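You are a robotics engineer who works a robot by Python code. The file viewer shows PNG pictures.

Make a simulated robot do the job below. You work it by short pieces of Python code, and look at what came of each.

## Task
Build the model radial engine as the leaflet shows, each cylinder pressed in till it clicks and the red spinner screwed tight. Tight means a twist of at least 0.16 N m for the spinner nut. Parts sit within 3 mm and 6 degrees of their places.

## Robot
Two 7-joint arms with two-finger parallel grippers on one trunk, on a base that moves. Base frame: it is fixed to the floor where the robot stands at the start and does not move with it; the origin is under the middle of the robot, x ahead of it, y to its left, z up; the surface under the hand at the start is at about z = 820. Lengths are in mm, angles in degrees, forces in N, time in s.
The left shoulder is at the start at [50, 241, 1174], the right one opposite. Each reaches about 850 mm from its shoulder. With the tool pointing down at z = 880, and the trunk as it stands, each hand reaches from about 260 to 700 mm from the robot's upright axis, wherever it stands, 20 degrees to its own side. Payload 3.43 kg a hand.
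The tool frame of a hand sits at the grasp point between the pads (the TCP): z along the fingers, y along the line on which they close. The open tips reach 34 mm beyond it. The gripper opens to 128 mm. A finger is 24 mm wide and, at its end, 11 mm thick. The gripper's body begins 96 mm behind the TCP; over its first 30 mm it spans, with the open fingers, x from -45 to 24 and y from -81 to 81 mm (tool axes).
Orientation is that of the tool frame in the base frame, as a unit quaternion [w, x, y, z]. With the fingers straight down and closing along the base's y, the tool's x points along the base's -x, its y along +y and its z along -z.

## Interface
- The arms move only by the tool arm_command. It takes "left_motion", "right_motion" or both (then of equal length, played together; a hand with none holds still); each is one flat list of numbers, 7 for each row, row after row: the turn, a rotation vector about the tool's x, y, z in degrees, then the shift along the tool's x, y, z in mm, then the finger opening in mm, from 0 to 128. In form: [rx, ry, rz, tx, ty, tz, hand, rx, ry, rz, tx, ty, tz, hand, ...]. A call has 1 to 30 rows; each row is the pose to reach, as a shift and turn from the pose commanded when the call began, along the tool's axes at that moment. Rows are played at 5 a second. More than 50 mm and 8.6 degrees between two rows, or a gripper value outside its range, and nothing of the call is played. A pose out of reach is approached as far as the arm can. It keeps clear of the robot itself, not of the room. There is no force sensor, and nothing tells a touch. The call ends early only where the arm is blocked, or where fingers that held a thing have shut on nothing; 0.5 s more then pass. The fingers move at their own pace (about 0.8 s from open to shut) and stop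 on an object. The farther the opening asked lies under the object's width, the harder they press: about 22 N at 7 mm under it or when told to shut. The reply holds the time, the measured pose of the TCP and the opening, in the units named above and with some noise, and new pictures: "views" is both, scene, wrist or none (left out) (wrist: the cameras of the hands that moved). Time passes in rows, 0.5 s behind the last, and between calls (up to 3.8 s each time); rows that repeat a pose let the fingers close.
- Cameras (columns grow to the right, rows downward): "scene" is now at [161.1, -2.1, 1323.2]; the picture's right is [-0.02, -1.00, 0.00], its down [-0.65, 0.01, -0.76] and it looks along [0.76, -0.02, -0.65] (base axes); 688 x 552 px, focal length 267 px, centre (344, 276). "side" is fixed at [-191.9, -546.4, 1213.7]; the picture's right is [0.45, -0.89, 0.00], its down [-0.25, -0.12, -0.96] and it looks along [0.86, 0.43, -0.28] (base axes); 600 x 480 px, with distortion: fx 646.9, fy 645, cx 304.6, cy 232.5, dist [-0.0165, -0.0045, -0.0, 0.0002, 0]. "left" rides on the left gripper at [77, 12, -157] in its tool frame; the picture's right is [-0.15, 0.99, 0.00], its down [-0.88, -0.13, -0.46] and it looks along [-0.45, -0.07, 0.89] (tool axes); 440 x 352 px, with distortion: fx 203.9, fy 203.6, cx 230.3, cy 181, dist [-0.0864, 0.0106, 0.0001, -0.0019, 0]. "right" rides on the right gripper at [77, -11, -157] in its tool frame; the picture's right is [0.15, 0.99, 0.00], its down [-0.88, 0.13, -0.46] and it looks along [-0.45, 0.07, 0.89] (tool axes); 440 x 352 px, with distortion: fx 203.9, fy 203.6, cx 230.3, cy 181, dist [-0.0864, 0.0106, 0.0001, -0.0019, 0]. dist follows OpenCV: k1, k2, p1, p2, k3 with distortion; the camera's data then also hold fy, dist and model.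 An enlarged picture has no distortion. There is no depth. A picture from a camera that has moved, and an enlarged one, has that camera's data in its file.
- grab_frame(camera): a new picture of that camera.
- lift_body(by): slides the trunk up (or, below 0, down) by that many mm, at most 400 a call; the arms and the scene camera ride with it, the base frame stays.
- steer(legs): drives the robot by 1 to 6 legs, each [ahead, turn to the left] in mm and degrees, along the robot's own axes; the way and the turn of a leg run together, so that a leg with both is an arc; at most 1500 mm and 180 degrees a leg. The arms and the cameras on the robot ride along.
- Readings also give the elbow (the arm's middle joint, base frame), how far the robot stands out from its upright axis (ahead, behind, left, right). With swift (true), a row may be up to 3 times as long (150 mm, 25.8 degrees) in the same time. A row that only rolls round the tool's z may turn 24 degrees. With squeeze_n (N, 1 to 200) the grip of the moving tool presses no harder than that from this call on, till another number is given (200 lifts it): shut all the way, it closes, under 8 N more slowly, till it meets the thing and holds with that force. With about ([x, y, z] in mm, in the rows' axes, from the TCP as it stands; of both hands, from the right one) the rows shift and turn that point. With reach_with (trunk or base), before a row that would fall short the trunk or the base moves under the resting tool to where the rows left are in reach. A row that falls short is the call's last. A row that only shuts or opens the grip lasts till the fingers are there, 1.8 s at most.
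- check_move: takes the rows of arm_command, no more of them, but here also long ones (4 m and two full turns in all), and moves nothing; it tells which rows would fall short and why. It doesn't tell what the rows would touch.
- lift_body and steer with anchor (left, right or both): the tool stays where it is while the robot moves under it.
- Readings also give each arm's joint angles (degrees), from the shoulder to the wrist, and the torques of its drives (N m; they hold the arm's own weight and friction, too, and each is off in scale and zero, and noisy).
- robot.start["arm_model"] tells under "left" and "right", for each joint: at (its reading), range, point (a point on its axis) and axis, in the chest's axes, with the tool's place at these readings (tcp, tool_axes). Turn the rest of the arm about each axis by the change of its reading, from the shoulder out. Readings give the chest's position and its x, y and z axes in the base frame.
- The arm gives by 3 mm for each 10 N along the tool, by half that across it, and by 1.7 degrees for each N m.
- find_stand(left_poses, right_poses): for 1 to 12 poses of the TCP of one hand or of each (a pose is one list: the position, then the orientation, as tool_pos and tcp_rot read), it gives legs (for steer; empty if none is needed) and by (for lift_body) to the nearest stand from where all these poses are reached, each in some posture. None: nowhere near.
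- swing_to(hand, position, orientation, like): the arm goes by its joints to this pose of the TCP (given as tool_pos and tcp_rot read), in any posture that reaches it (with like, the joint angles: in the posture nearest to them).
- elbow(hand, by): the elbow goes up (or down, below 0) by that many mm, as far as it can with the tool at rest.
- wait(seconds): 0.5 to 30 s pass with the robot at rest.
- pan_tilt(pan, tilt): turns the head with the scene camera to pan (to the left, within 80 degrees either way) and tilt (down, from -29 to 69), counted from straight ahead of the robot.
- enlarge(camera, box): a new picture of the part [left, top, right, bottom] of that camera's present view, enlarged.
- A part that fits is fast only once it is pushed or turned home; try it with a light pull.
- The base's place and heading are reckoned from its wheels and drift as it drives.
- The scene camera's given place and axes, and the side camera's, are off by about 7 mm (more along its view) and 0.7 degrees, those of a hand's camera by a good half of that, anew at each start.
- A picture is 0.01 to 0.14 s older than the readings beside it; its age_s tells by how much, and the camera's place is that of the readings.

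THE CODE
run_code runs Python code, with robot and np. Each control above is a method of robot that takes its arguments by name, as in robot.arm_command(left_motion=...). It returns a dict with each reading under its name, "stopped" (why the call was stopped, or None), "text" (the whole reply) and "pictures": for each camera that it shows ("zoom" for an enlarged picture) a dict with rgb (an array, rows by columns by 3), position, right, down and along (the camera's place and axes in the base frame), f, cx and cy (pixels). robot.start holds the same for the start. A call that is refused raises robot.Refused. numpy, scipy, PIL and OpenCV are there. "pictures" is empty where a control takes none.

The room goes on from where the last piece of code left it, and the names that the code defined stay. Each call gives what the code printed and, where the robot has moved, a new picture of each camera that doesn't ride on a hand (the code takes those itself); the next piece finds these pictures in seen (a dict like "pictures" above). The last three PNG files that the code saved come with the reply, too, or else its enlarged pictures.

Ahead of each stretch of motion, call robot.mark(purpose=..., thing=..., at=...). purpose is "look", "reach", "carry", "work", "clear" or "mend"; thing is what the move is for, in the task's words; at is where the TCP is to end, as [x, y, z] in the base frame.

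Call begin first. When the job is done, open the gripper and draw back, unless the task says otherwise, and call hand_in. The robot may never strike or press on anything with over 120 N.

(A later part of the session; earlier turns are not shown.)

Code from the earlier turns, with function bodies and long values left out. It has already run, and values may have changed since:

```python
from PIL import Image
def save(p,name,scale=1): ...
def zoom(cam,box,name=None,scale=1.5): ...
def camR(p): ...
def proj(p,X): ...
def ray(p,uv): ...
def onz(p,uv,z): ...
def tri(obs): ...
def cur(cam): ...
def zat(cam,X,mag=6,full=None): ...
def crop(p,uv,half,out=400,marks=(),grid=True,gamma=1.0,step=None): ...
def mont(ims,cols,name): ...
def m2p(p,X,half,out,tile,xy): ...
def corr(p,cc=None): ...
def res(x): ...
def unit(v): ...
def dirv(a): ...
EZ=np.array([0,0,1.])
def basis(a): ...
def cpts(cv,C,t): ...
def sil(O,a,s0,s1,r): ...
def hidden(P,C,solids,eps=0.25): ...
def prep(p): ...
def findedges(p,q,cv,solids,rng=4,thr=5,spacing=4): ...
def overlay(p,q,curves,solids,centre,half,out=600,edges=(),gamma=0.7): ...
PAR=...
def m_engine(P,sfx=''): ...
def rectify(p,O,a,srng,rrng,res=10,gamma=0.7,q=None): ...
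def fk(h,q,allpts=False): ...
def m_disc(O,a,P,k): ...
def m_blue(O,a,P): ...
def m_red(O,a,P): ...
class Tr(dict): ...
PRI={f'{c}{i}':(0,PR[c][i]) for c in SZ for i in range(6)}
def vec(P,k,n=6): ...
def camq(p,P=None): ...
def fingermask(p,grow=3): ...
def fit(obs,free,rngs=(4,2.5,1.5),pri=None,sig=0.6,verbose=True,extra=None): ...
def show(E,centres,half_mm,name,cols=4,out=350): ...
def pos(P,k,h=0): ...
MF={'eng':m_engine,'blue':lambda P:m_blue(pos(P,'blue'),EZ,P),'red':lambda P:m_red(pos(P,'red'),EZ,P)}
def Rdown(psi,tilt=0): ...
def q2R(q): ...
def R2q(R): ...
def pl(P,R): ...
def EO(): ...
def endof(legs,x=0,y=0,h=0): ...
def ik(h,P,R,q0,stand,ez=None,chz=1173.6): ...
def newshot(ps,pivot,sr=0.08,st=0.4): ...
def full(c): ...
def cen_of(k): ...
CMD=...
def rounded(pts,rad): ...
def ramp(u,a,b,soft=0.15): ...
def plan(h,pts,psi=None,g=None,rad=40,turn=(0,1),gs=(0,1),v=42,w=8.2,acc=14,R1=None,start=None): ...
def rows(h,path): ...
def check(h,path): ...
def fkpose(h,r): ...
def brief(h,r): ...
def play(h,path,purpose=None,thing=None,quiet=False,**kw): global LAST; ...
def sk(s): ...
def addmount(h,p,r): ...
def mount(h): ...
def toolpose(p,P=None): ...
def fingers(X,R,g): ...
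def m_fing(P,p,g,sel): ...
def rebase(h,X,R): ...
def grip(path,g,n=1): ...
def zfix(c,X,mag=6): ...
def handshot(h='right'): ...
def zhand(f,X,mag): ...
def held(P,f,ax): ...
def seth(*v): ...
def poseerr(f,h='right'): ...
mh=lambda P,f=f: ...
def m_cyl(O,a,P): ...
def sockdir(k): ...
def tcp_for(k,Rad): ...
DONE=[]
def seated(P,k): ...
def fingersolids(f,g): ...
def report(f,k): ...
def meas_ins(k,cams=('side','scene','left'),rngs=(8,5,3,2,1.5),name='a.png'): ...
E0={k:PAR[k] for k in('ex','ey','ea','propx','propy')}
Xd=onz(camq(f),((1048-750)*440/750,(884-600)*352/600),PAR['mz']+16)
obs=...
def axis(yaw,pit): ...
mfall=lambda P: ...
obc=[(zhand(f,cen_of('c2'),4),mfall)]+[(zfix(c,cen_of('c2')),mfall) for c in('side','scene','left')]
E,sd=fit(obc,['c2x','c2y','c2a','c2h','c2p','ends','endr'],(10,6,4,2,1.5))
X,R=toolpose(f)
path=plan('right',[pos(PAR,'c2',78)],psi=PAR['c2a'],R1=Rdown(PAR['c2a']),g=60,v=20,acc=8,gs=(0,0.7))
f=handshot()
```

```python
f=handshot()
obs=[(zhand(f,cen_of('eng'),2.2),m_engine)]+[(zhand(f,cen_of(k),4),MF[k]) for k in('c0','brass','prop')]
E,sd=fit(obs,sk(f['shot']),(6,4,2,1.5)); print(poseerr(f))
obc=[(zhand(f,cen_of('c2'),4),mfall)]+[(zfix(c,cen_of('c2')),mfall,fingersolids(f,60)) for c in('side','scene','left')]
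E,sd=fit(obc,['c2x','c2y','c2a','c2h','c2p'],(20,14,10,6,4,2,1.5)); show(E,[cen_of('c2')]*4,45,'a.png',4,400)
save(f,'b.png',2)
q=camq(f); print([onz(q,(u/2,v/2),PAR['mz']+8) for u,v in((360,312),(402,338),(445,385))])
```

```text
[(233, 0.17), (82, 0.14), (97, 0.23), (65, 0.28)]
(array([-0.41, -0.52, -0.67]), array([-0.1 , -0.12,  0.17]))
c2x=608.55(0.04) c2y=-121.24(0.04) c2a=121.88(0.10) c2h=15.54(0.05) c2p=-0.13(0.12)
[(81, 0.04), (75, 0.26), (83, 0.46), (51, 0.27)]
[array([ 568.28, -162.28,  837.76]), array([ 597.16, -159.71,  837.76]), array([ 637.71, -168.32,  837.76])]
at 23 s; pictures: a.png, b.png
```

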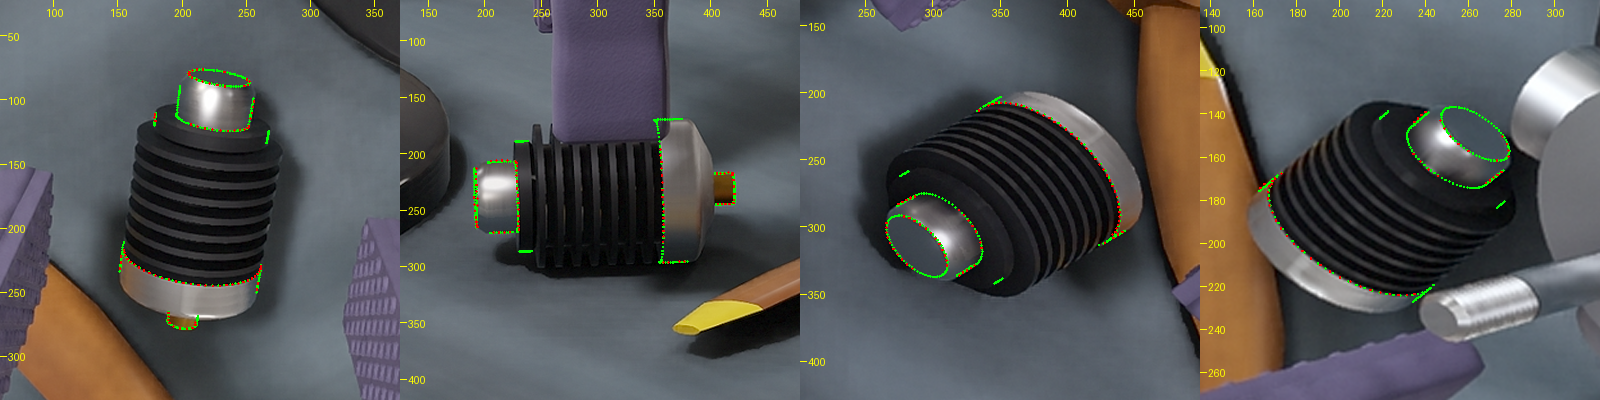

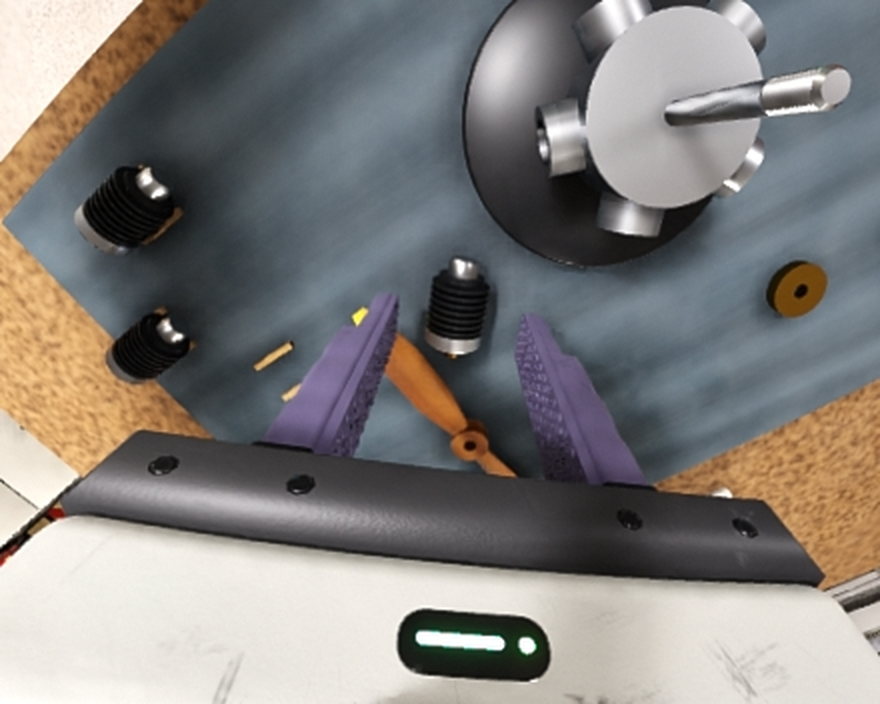

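```python
path=grip(plan('right',[pos(PAR,'c2',37)+[0.4,0.5,0]],psi=PAR['c2a'],g=46,v=20,acc=8,gs=(0,0.3)),0)
r=play('right',path,'mend','cylinder')
def meas_hand(objs=('c0','brass'),cams=('side','scene'),init=None,name='a.png',rngs=(8,6,4,2,1.5)):
    f=handshot(); obs=[(zhand(f,cen_of(k),2.2 if k=='eng' else 4),MF[k]) for k in objs]
    fit(obs,sk(f['shot']),(8,4,2,1.5),verbose=False); X,R=toolpose(f)
    if init is not None: seth(*(R.T@(init-X)),0,0,0); PAR['h1']=0.
    mh=lambda P,f=f:m_cyl(*held(P,f,(1,0,0)),P); O=held(PAR,f,(1,0,0))[0]
    oc=[(zhand(f,O,3.5),mh)]+[(zfix(c,O),mh,fingersolids(f,32)) for c in cams]
    E,sd=fit(oc,['h0','h1','h2','h4','h5'],rngs); print('tool err',*poseerr(f))
    if name: show(E,[O]*len(E),42,name,3,500)
    return f
f=meas_hand(('eng','c0','brass'),init=pos(PAR,'c2',15.6))
path=plan('right',[CMD['right']['P']+[0,0,14]],v=12,acc=6)
r=play('right',path,'carry','cylinder')
f=meas_hand(('eng','c0','brass'),name='b.png')
```

```text
t=24.4 stop=None cmd=[ 608.95 -120.74  866.76] psi=121.9 err=[ 0.75 -0.66 -1.36] fkerr=[-0.07 -0.68 -1.25] roterr=[ 0.04 -0.16  0.22] open=30.3
  q=[104.7, 77.2, -120.6, 114.3, -93.9, 73.8, -76.3] tq=[6.87, -2.6, 6.23, -0.86, 0.08, 0.0, -0.04] chest=[175.4, 198.2, 1174.3]
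h0=0.79(0.04) h1=0.04(0.08) h2=21.27(0.07) h4=-0.13(0.14) h5=0.00(0.19)
[(72, 0.25), (49, 0.27), (67, 0.45)]
tool err [ 0.13 -1.11 -0.28] [-0.1  -0.14  0.11]
t=25.4 stop=None cmd=[ 608.95 -120.74  880.76] psi=121.9 err=[-1.45 -0.06 -1.06] fkerr=[-0.64  0.75 -1.4 ] roterr=[ 0.04 -0.16  0.22] open=30.3
  q=[106.0, 77.7, -119.3, 115.1, -92.9, 76.2, -76.2] tq=[7.39, -2.79, 6.29, -0.44, 0.12, 0.04, -0.01] chest=[175.4, 198.3, 1174.3]
h0=0.81(0.04) h1=-0.06(0.06) h2=21.23(0.07) h4=-0.14(0.14) h5=0.18(0.16)
[(81, 0.22), (62, 0.46), (74, 0.38)]
tool err [-0.5   0.63 -0.05] [-0.08 -0.13  0.09]
at 25 s; pictures: scene, side, a.png, b.png
```

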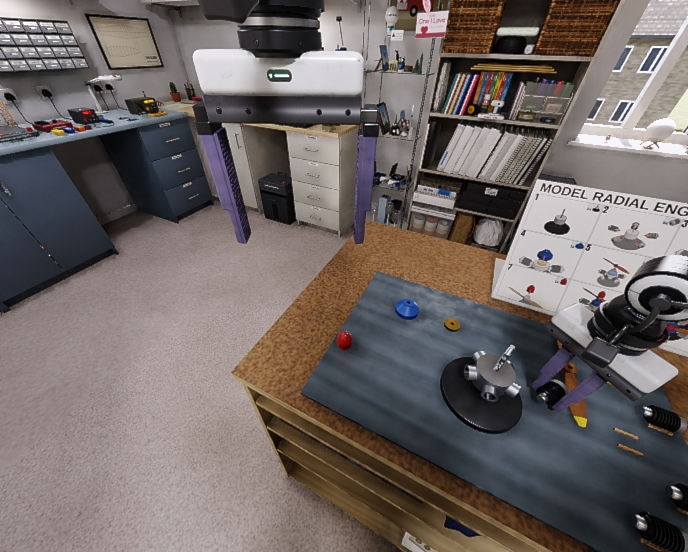

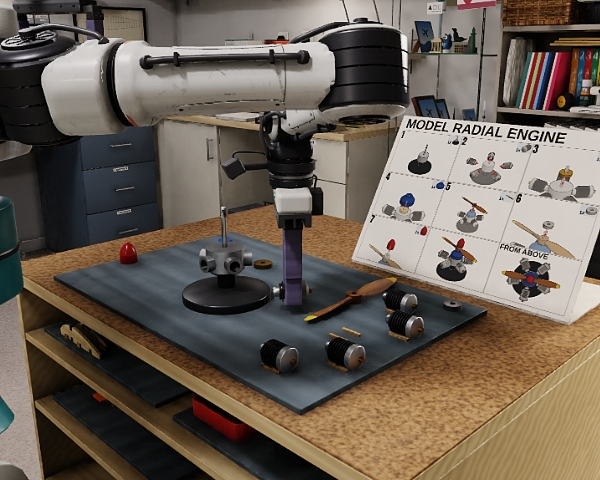

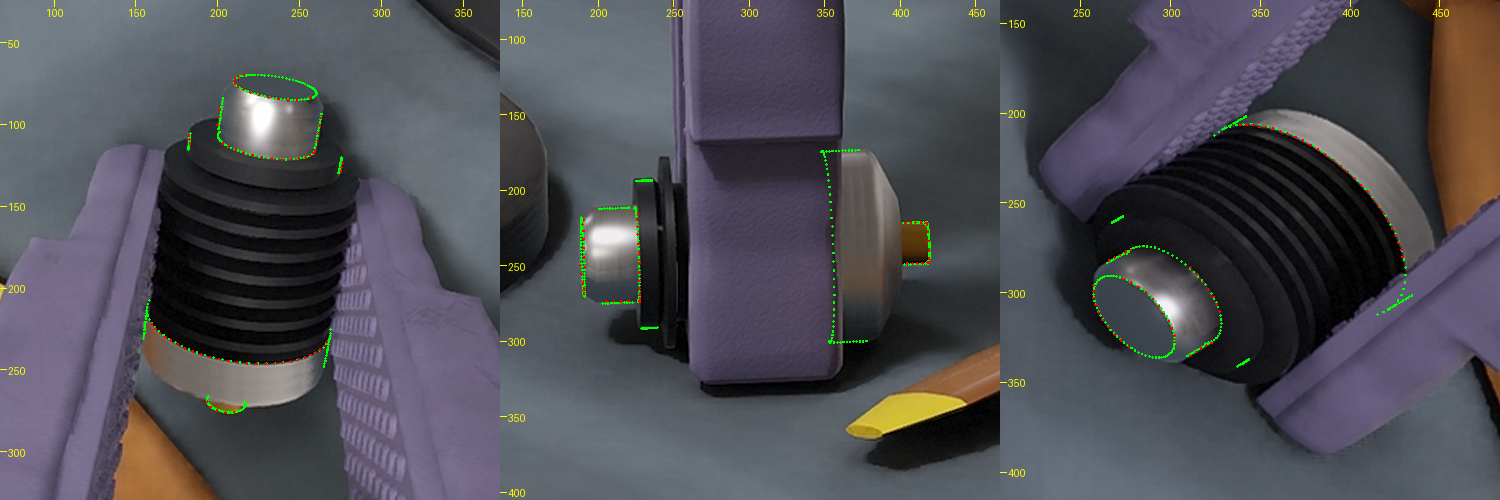

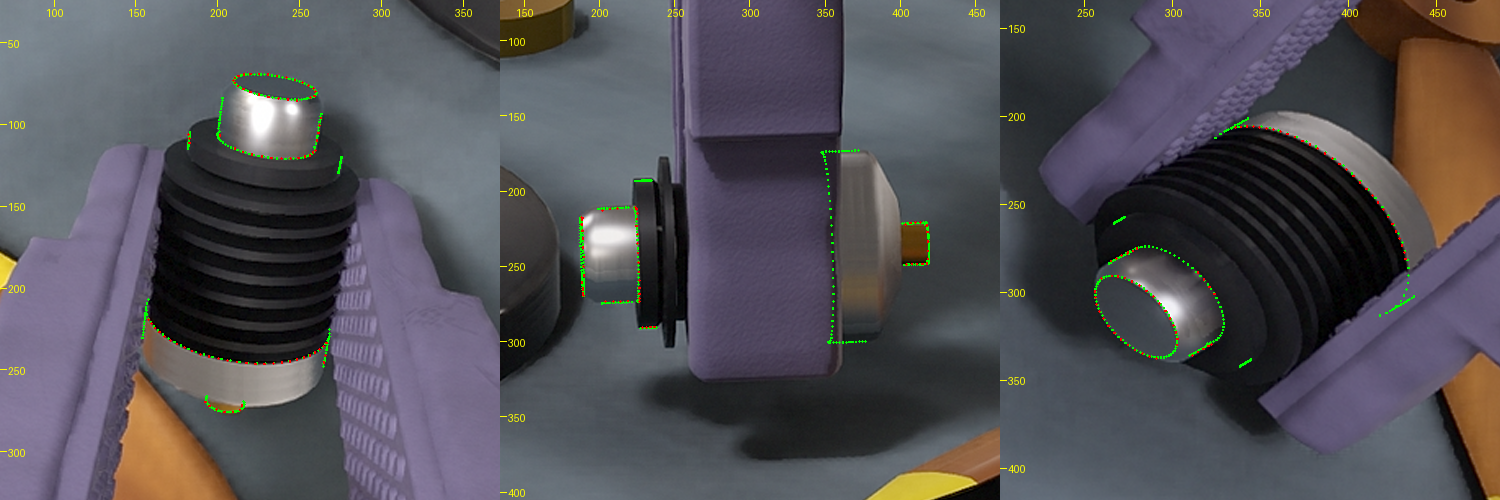

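```python
k=2; c=CMD['right']; psi=PAR['ea']+72*k-180
path=plan('right',[tcp_for(k,95),tcp_for(k,73)],psi=psi,R1=Rdown(psi),rad=20,turn=(0,0.8),v=22,acc=7)
print(len(path)); r=play('right',path,'carry','cylinder')
f,o,obs=meas_ins(k)
```

```text
8
t=27.3 stop=None cmd=[647.24 -63.85 915.98] psi=125.9 err=[-0.74 -0.35  0.82] fkerr=[-0.58 -0.95  0.95] roterr=[0.21 0.15 0.15] open=30.3
  q=[109.6, 64.8, -117.9, 108.9, -85.0, 77.8, -75.5] tq=[8.84, -2.86, 6.39, -1.24, 0.01, -0.09, -0.05] chest=[175.1, 197.5, 1173.4]
h0=1.01(0.06) h1=-0.07(0.06) h2=20.76(0.13) h4=0.31(0.15) h5=0.05(0.14) ex=604.02(0.03) ey=-4.14(0.03) ea=161.77(0.06)
[(172, 0.21), (68, 0.2), (282, 0.18), (254, 0.56), (208, 0.21), (97, 0.23), (54, 0.28), (46, 0.53), (37, 0.24)]
{'R': 73.16, 'lat': 0.14, 'up': 2.51, 'yaw': 0.15, 'pitch': 0.68} engine [604.02  -4.14 829.76] 161.77 inhand [ 1.01 -0.07 20.76  0.    0.31  0.05] tool err [ 0.43 -0.42  1.73] [0.32 0.18 0.12]
at 27 s; pictures: scene, side, a.png
```

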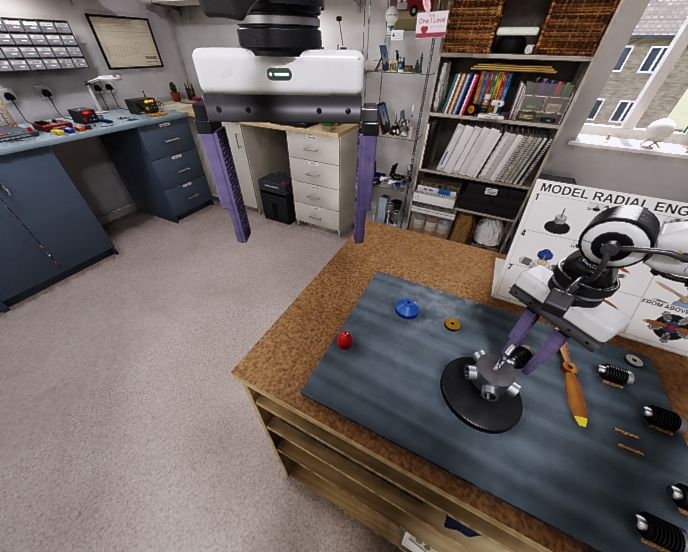

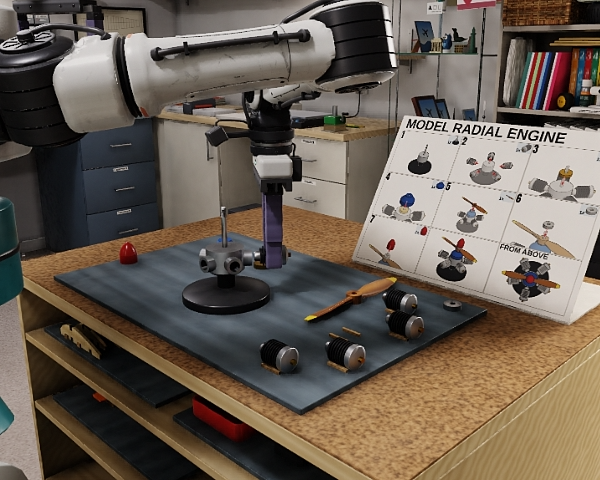

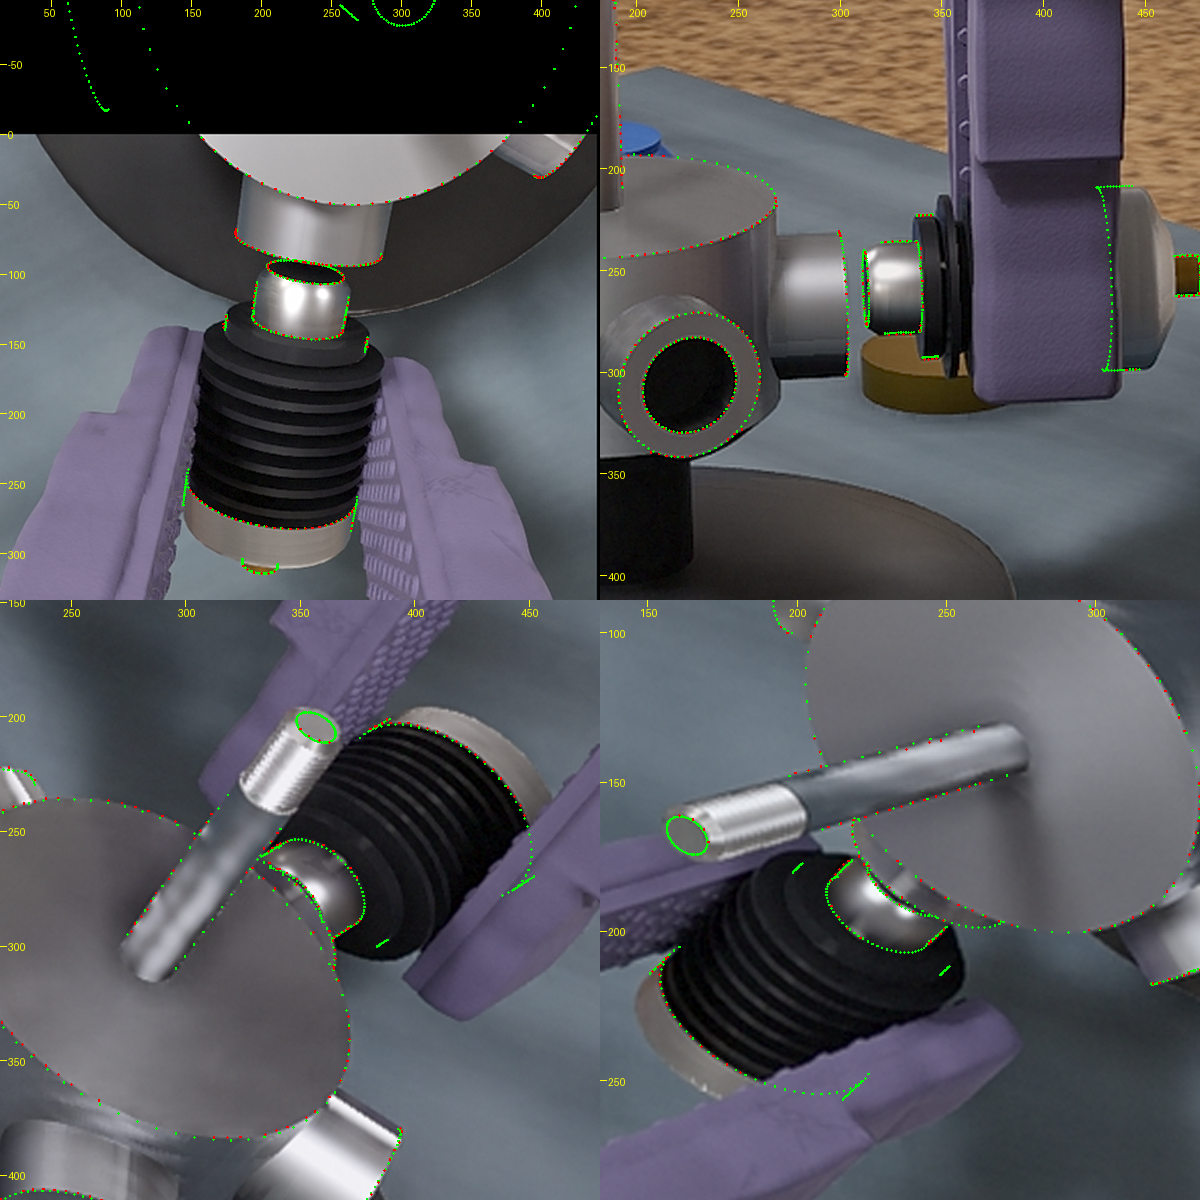

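```python
f,o,obs=meas_ins(k)
def shift(k,o,Rgoal,gain=1.0):
    d=sockdir(k); t=np.cross(EZ,d); return d*(Rgoal-o['R'])-gain*(t*o['lat']+EZ*o['up'])
c=CMD['right']
path=plan('right',[c['P']+shift(k,o,70,0.85)],v=6,acc=3)
print(len(path)); r=play('right',path,'carry','cylinder')
f,o,obs=meas_ins(k)
```

```text
h0=1.03(0.06) h1=-0.07(0.06) h2=20.76(0.13) h4=0.31(0.15) h5=0.09(0.13) ex=604.01(0.03) ey=-4.16(0.03) ea=161.75(0.06)
[(172, 0.21), (69, 0.19), (280, 0.2), (250, 0.55), (212, 0.21), (93, 0.2), (53, 0.26), (44, 0.56), (37, 0.23)]
{'R': 73.15, 'lat': 0.17, 'up': 2.5, 'yaw': 0.12, 'pitch': 0.67} engine [604.01  -4.16 829.76] 161.75 inhand [ 1.03 -0.07 20.76  0.    0.31  0.09] tool err [ 0.43 -0.44  1.72] [0.32 0.18 0.12]
3
t=28.2 stop=None cmd=[645.28 -61.38 913.86] psi=125.9 err=[ 1.02 -0.62 -0.26] fkerr=[ 0.09 -1.66 -0.19] roterr=[0.36 0.2  0.15] open=30.3
  q=[109.2, 64.7, -118.0, 109.2, -85.3, 77.3, -75.0] tq=[9.04, -3.01, 6.37, -1.22, 0.08, -0.08, -0.04] chest=[175.1, 197.4, 1173.4]
h0=0.98(0.06) h1=-0.09(0.06) h2=20.85(0.13) h4=0.20(0.16) h5=0.03(0.15) ex=604.01(0.03) ey=-4.13(0.03) ea=161.76(0.06)
[(175, 0.24), (72, 0.23), (281, 0.18), (242, 0.55), (219, 0.2), (80, 0.23), (50, 0.28), (27, 0.55), (27, 0.21)]
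{'R': 70.84, 'lat': -0.44, 'up': -0.82, 'yaw': 0.22, 'pitch': 0.6} engine [604.01  -4.13 829.76] 161.76 inhand [ 0.98 -0.09 20.85  0.    0.2   0.03] tool err [ 0.58 -1.29  0.65] [0.34 0.21 0.15]
at 28 s; pictures: scene, side, a.png
```

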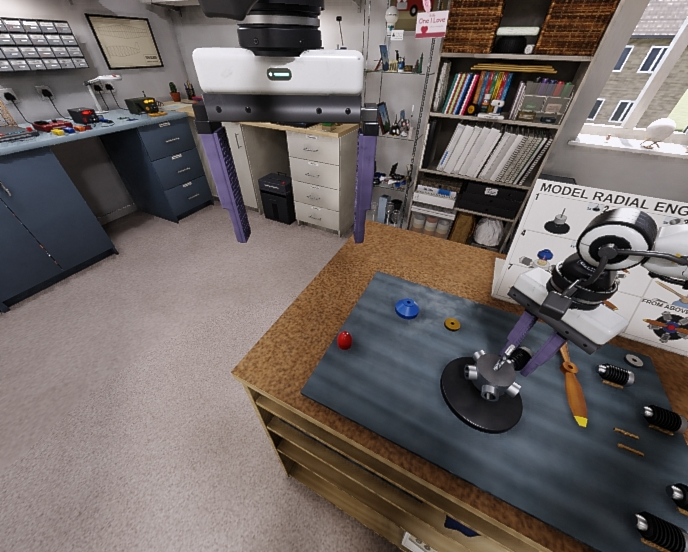

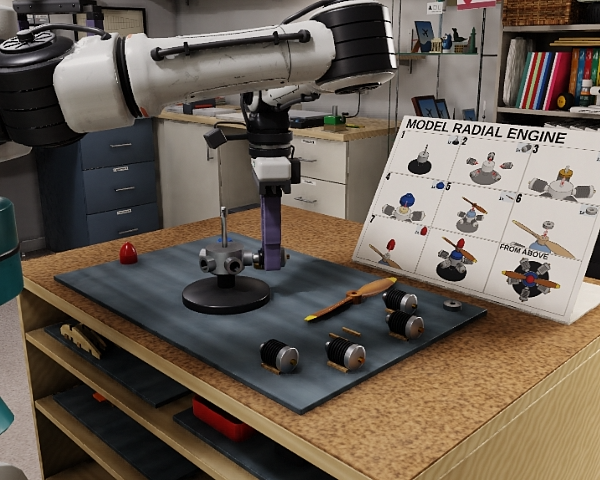

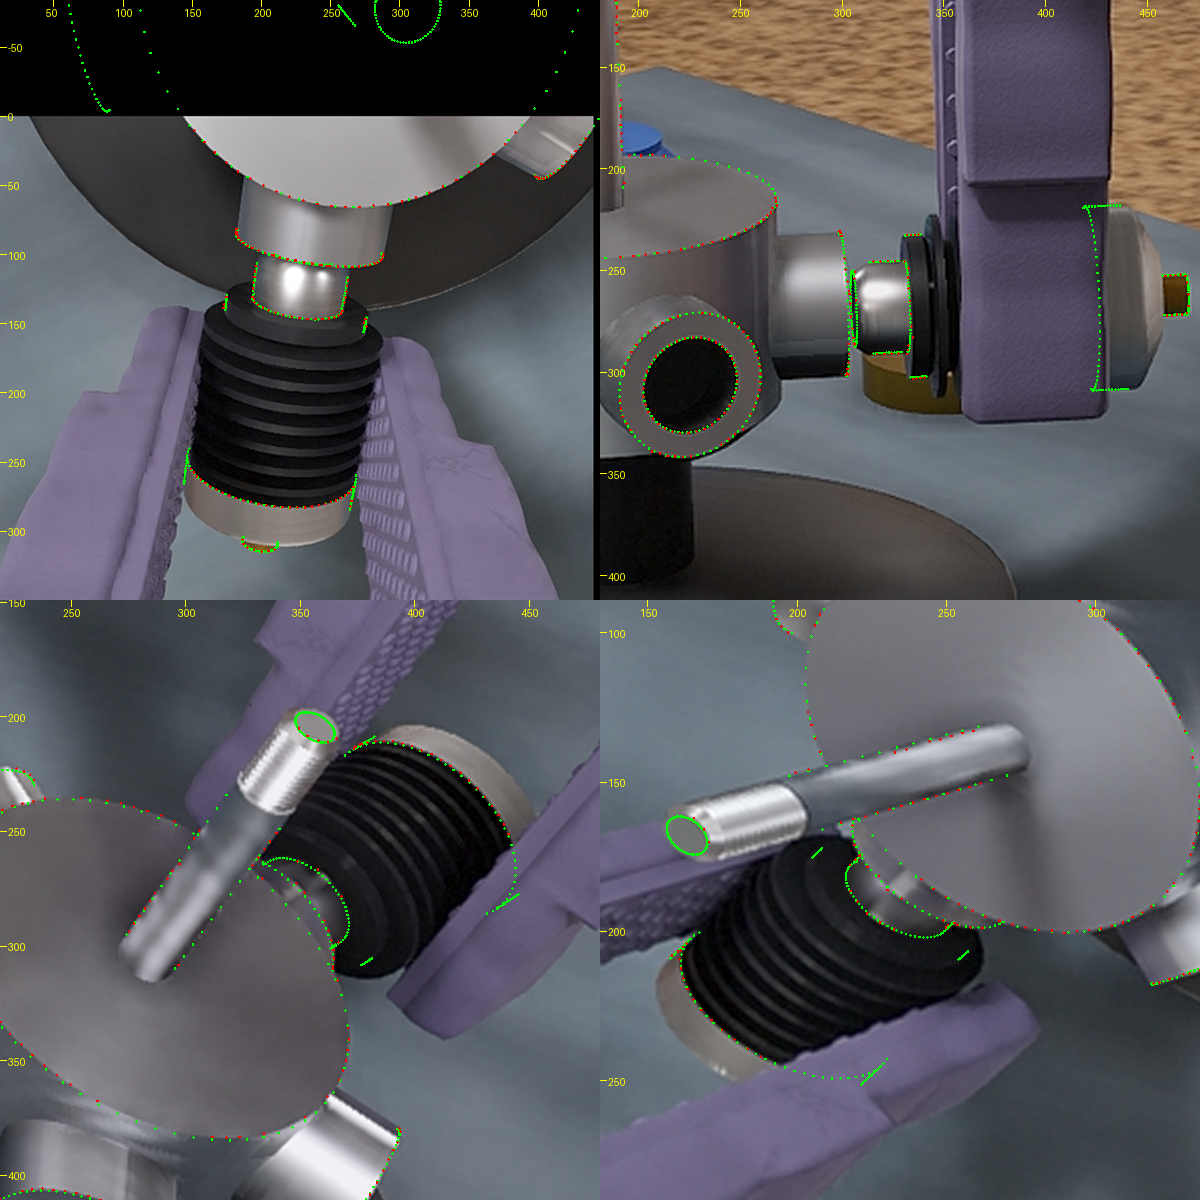

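```python
def wrench(r,r0,h='right'):
    p,R,pts,axs=fk(h,r[h+'_joint angles'],True); A=np.array(r['chest axes']); p=p+R@[0,0,22]
    J=np.array([np.r_[np.cross(a,(p-q)/1000),a] for a,q in zip(axs,pts)]); dt=np.array(r[h+'_joint torques'])-r0[h+'_joint torques']
    W=np.array([1,1,1,1,3,3,3.]); Fv=np.linalg.lstsq(J[:,:3]*W[:,None],dt*W,rcond=None)[0]; return A.T@Fv
r0=r; c=CMD['right']
p1=c['P']+shift(k,o,69,0.7); p2=c['P']+shift(k,o,58.5,0.7)
path=plan('right',[p1,p2],v=3,acc=2,rad=1)
print(len(path)); r=play('right',path,'work','cylinder'); print('force',wrench(r,r0),wrench(r,r0)@-sockdir(k))
f,o,obs=meas_ins(k)
```

```text
6
t=29.6 stop=None cmd=[638.32 -51.19 914.43] psi=125.9 err=[ 0.78 -2.01 -0.53] fkerr=[ 0.36 -3.08 -0.1 ] roterr=[-0.1  -0.2   0.05] open=30.3
  q=[109.2, 64.2, -117.7, 111.3, -86.0, 77.4, -72.2] tq=[7.21, -3.99, 5.5, 1.16, 1.46, -0.75, 0.04] chest=[175.3, 197.0, 1173.4]
force [-3.02  5.32 -3.74] 6.078081026400097
h0=0.79(0.09) h1=-0.04(0.09) h2=21.15(0.14) h4=0.20(0.22) h5=0.00(0.30) ex=604.07(0.03) ey=-4.03(0.03) ea=161.74(0.06)
[(184, 0.24), (110, 0.24), (286, 0.23), (267, 0.49), (220, 0.49), (39, 0.05), (34, 0.25), (18, 0.5), (22, 0.25)]
{'R': 60.34, 'lat': 0.04, 'up': -0.14, 'yaw': 0.06, 'pitch': -0.11} engine [604.07  -4.03 829.76] 161.74 inhand [ 0.79 -0.04 21.15  0.    0.2   0.  ] tool err [ 1.43 -2.33  1.39] [-0.15 -0.32 -0.04]
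at 30 s; pictures: scene, side, a.png
```

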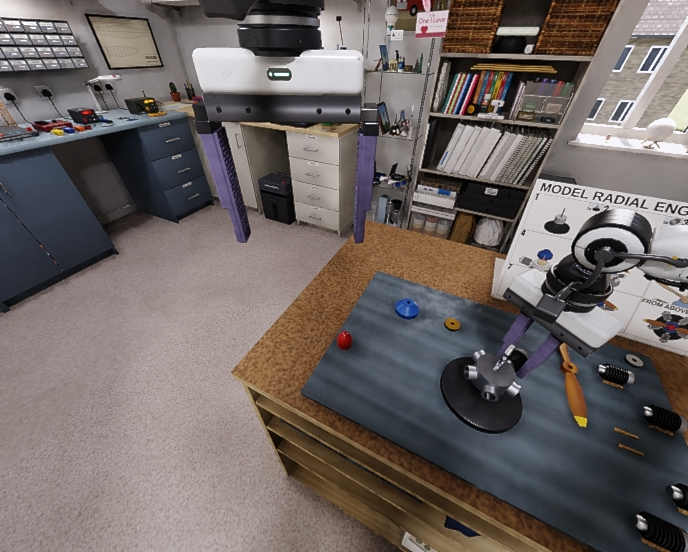

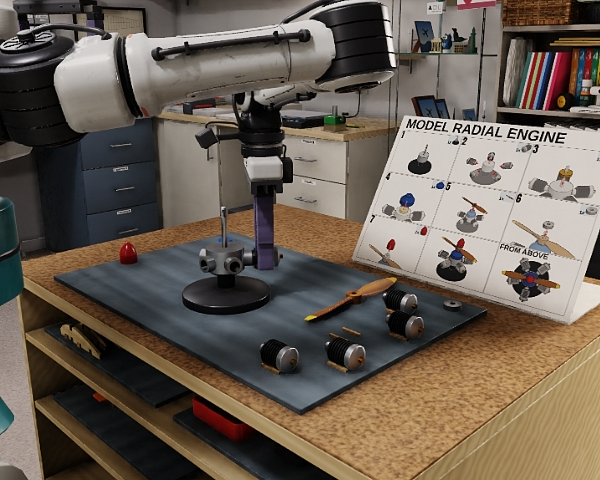

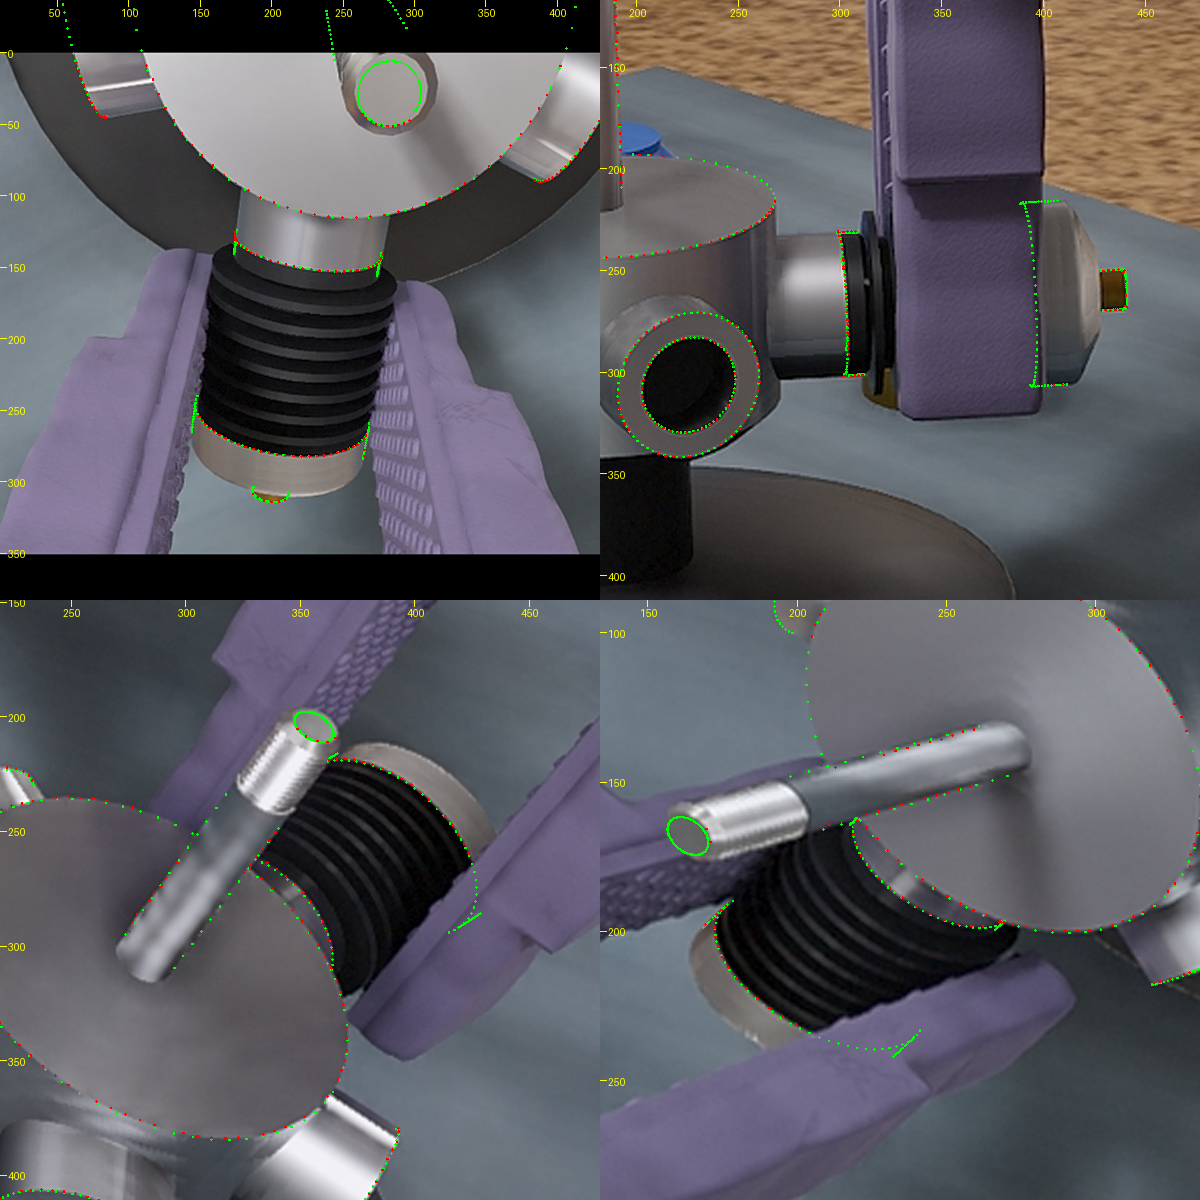

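```python
c=CMD['right']
path=plan('right',[c['P']-sockdir(k)*3],v=2,acc=2)
print(len(path)); r=play('right',path,'work','cylinder'); print('force',wrench(r,r0),wrench(r,r0)@-sockdir(k))
f,o,obs=meas_ins(k)
```

```text
3
t=30.4 stop=None cmd=[636.57 -48.76 914.43] psi=125.9 err=[ 2.53 -4.34 -0.53] fkerr=[ 2.88 -3.87 -0.4 ] roterr=[-0.26 -0.25  0.05] open=30.3
  q=[109.2, 64.1, -117.6, 111.5, -86.3, 77.5, -71.8] tq=[7.12, -4.32, 5.79, 2.81, 2.72, -1.18, 0.07] chest=[176.0, 198.0, 1172.9]
force [-6.11  9.24 -2.57] 11.068341188722442
h0=0.83(0.09) h1=-0.20(0.07) h2=20.97(0.14) h4=0.34(0.23) h5=-0.24(0.25) ex=604.21(0.04) ey=-3.85(0.03) ea=161.76(0.06)
[(183, 0.24), (110, 0.2), (289, 0.25), (273, 0.33), (179, 0.78), (41, 0.21), (33, 0.28), (17, 0.51), (19, 0.3)]
{'R': 60.27, 'lat': -0.21, 'up': -0.08, 'yaw': 0.33, 'pitch': -0.0} engine [604.21  -3.85 829.76] 161.76 inhand [ 0.83 -0.2  20.97  0.    0.34 -0.24] tool err [ 3.29 -4.56  1.22] [-0.1  -0.44 -0.01]
at 30 s; pictures: scene, side, a.png
```

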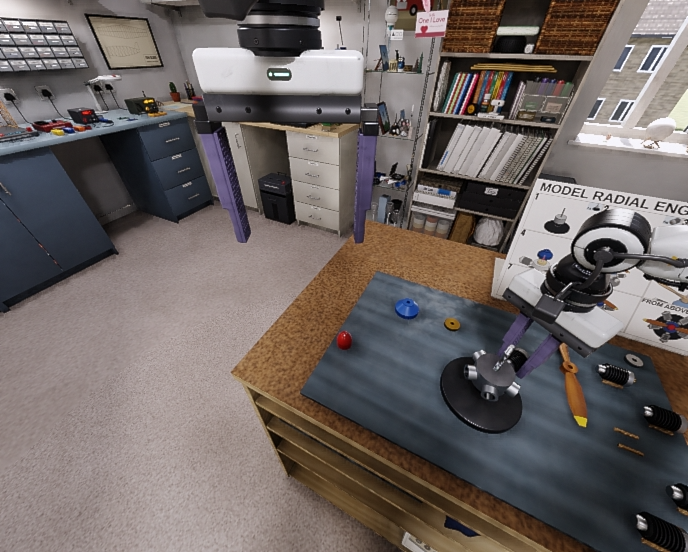

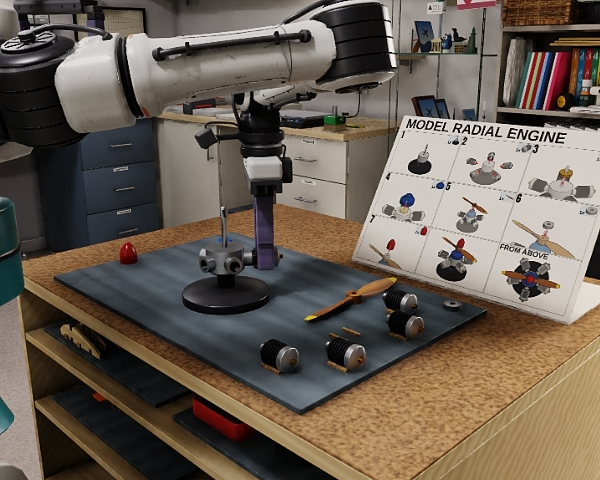

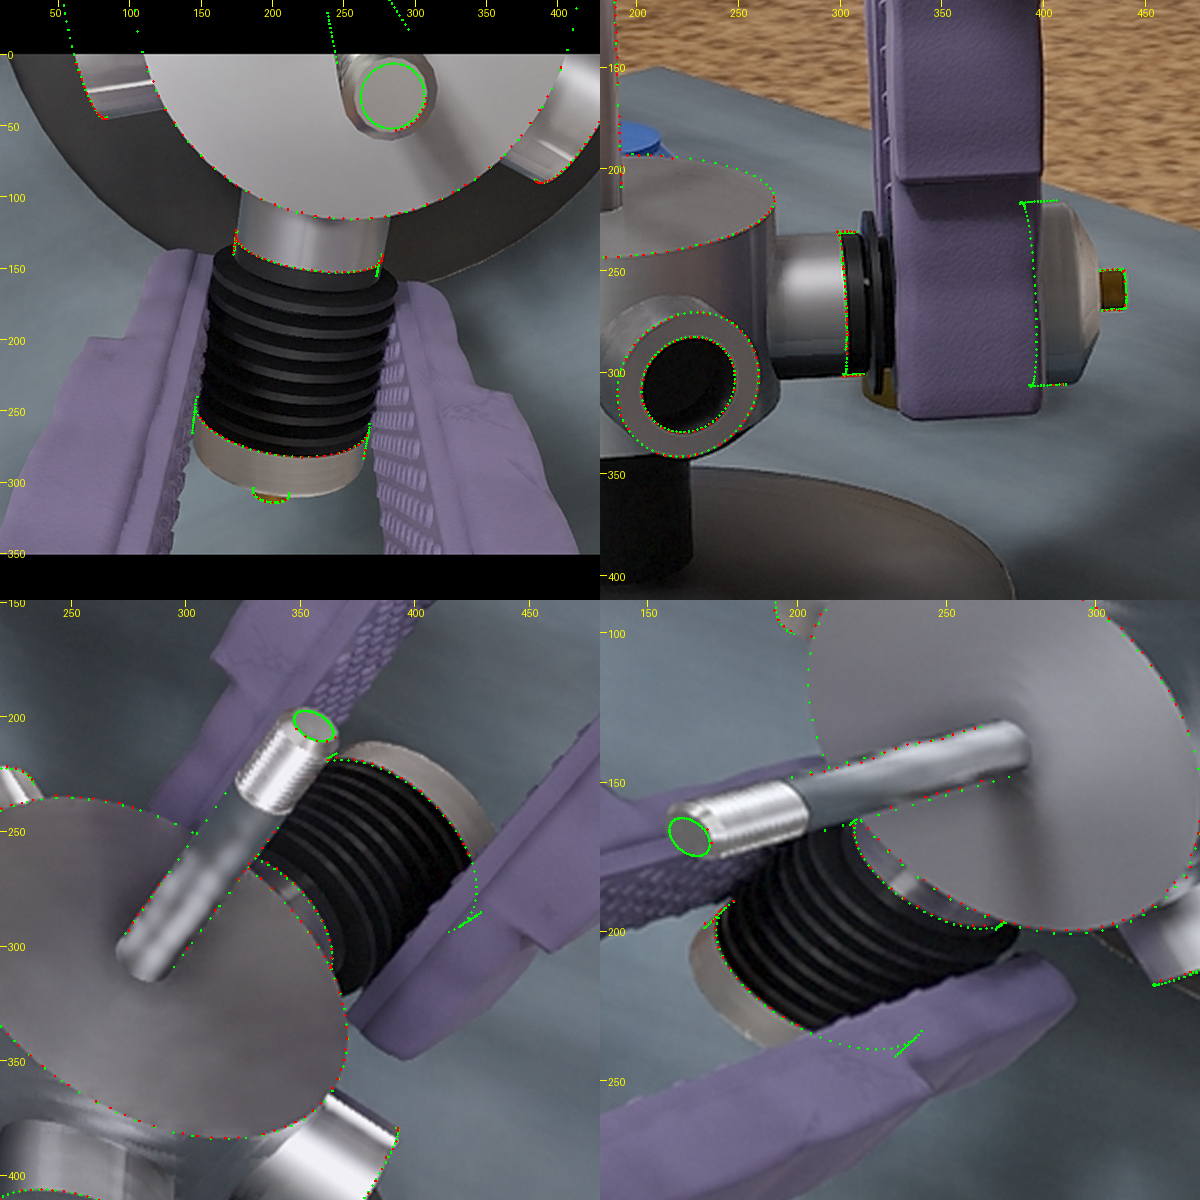

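```python
def loose(p,st=0.4,sr=0.04):
    # robot-borne resting cameras sway a little: give the picture its own small correction
    if p['cam']=='side': return []
    old=p['shot']; k=newshot([p],p['pivot'])
    for i in range(6): PAR[f'{k}{i}']=PAR[f'{old}{i}']; PRI[f'{k}{i}']=(PAR[f'{old}{i}'],sr if i<3 else st)
    return sk(k)
def meas_ins(k,cams=('side','scene','left'),rngs=(8,5,3,2,1.5),name='a.png'):
    f=handshot(); mh=lambda P:m_cyl(*held(P,f,(1,0,0)),P); O=held(PAR,f,(1,0,0))[0]; S=EO()+EZ*PAR['sockh']+sockdir(k)*41
    oc=sum([m_cyl(*seated(PAR,j),PAR)[1] for j in DONE],[]); fs=fingersolids(f,32)
    pe=zhand(f,EO()+EZ*80+sockdir(k)*8,2.2); pc=zhand(f,O-sockdir(k)*8,3.8); px=[zfix(c,S+EZ*10,4.5 if c!='left' else 5) for c in cams]
    mk=lambda:[(pe,m_engine,oc+mh(PAR)[1]),(pc,m_engine,oc+mh(PAR)[1])]+[(p,m_engine,oc+fs+mh(PAR)[1]) for p in px]+[(pc,mh,oc+m_engine(PAR)[1])]+[(p,mh,oc+fs+m_engine(PAR)[1]) for p in px]
    fr=sk(f['shot'])+['h0','h1','h2','h4','h5','ex','ey','ea']+sum([loose(p) for p in px],[])
    fit(mk(),fr,rngs[:-2],verbose=False); E,sd=fit(mk(),fr,rngs[-2:])
    n=len(px); both=lambda P:tuple(a+b for a,b in zip(m_engine(P),mh(P)))
    if name: show([(E[1+i][0],both,None,E[1+i][3]+E[2+n+i][3]) for i in range(n+1)],[S+sockdir(k)*10]*(n+1),52,name,2,500)
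    return f,report(f,k),mk()
c=CMD['right']
path=plan('right',[c['P']+sockdir(k)*8],v=4,acc=3)
print(len(path)); r=play('right',path,'work','cylinder'); print('force',wrench(r,r0),wrench(r,r0)@-sockdir(k))
f,o,obs=meas_ins(k)
```

```text
4
t=31.3 stop=None cmd=[641.24 -55.25 914.43] psi=125.9 err=[-2.14  2.15 -0.63] fkerr=[-1.71  1.8   0.11] roterr=[-0.   -0.26  0.05] open=30.3
  q=[109.1, 64.2, -117.6, 111.1, -86.1, 77.4, -72.4] tq=[8.84, -1.62, 6.27, -2.35, -0.44, -0.21, -0.13] chest=[174.6, 198.5, 1173.1]
force [ 2.09 -1.35 -1.68] -2.3143943270676712
h0=0.86(0.09) h1=-0.14(0.08) h2=21.03(0.14) h4=0.30(0.22) h5=-0.29(0.28) ex=603.96(0.12) ey=-4.03(0.09) ea=161.82(0.06)
[(185, 0.24), (108, 0.24), (280, 0.01), (270, 0.23), (219, 0.2), (40, 0.2), (35, 0.28), (18, 0.21), (21, 0.2)]
{'R': 60.25, 'lat': -0.18, 'up': -0.13, 'yaw': 0.42, 'pitch': 0.03} engine [603.96  -4.03 829.76] 161.82 inhand [ 0.86 -0.14 21.03  0.    0.3  -0.29] tool err [-1.55  1.78  1.21] [-0.06 -0.38  0.09]
at 31 s; pictures: scene, side, a.png
```

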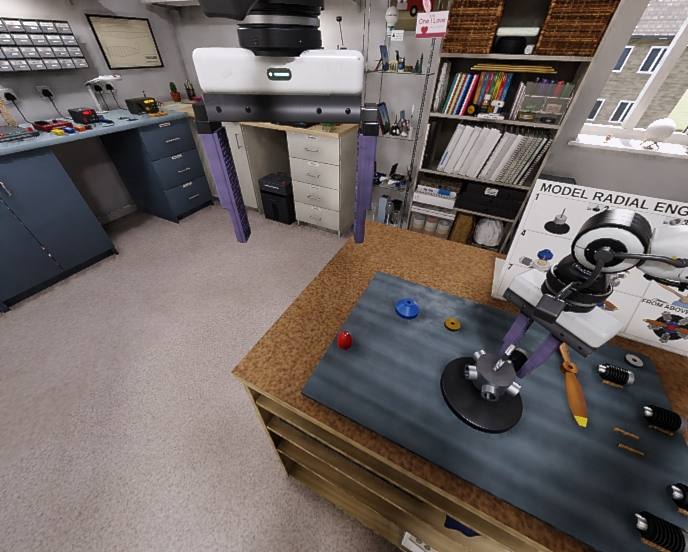

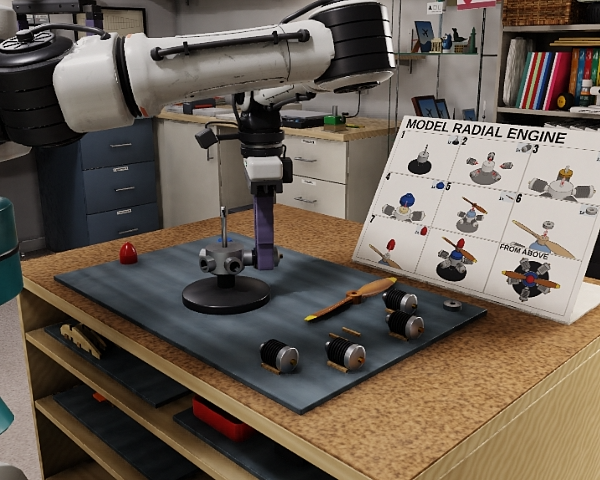

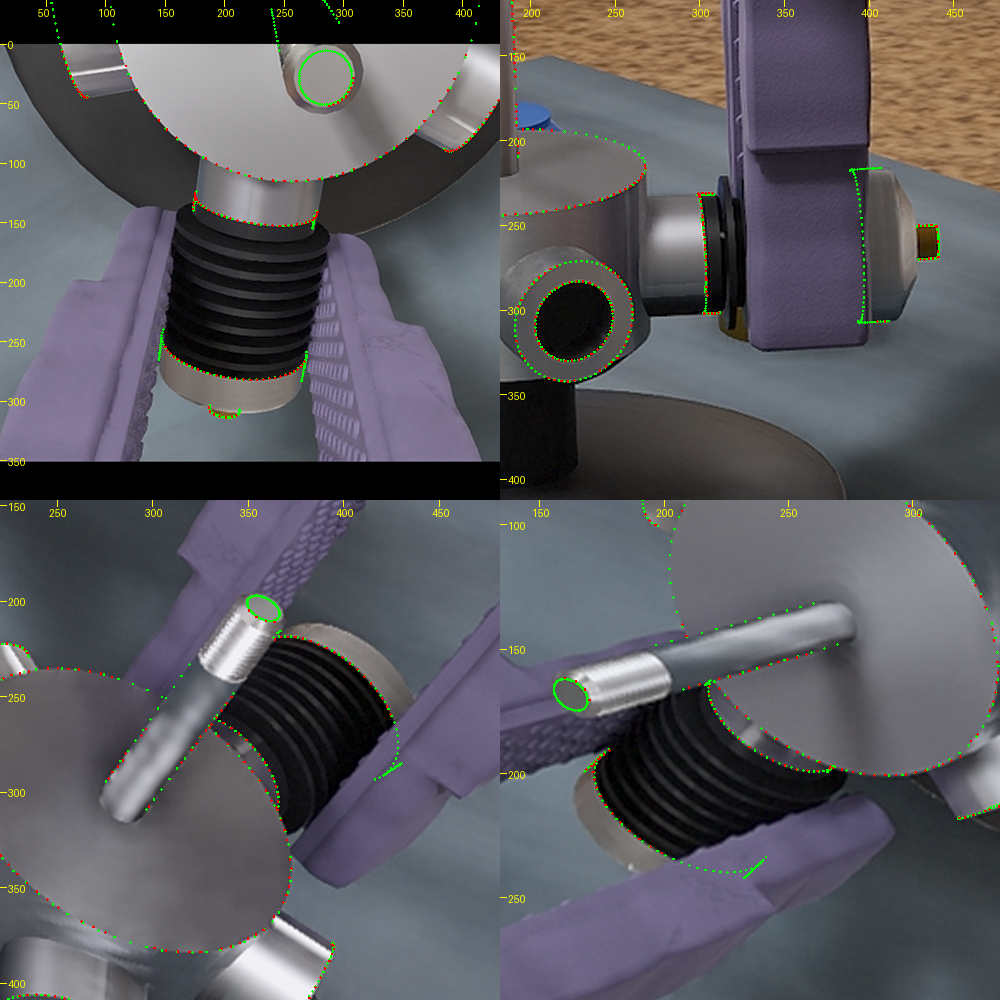

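```python
c=CMD['right']
path=plan('right',[c['P']+sockdir(k)*1.1],v=4,acc=5)
print(len(path)); r=play('right',path,'work','cylinder'); print('force',wrench(r,r0),wrench(r,r0)@-sockdir(k))
f,o,obs=meas_ins(k,name=None)
```

```text
1
t=31.6 stop=None cmd=[641.89 -56.14 914.43] psi=125.9 err=[-2.69  3.04 -0.63] fkerr=[-2.47  2.3  -0.41] roterr=[0.15 0.05 0.05] open=30.3
  q=[109.0, 64.2, -117.6, 110.9, -85.9, 77.4, -72.6] tq=[8.86, -1.9, 5.98, -2.97, -1.3, -0.12, -0.11] chest=[174.6, 198.5, 1173.1]
force [ 4.43 -3.2  -3.14] -5.189415219318457
h0=0.91(0.09) h1=-0.13(0.09) h2=20.91(0.15) h4=0.06(0.22) h5=-0.32(0.29) ex=603.95(0.12) ey=-4.04(0.09) ea=161.82(0.06)
[(184, 0.16), (106, 0.21), (280, 0.02), (273, 0.24), (221, 0.22), (39, 0.14), (32, 0.2), (18, 0.18), (21, 0.19)]
{'R': 60.2, 'lat': -0.17, 'up': -0.1, 'yaw': 0.39, 'pitch': 0.11} engine [603.95  -4.04 829.76] 161.82 inhand [ 0.91 -0.13 20.91  0.    0.06 -0.32] tool err [-2.05  2.62  1.09] [0.01 0.06 0.04]
at 32 s; pictures: scene, side, 265_zoom.png, 266_zoom.png, 267_zoom.png
```

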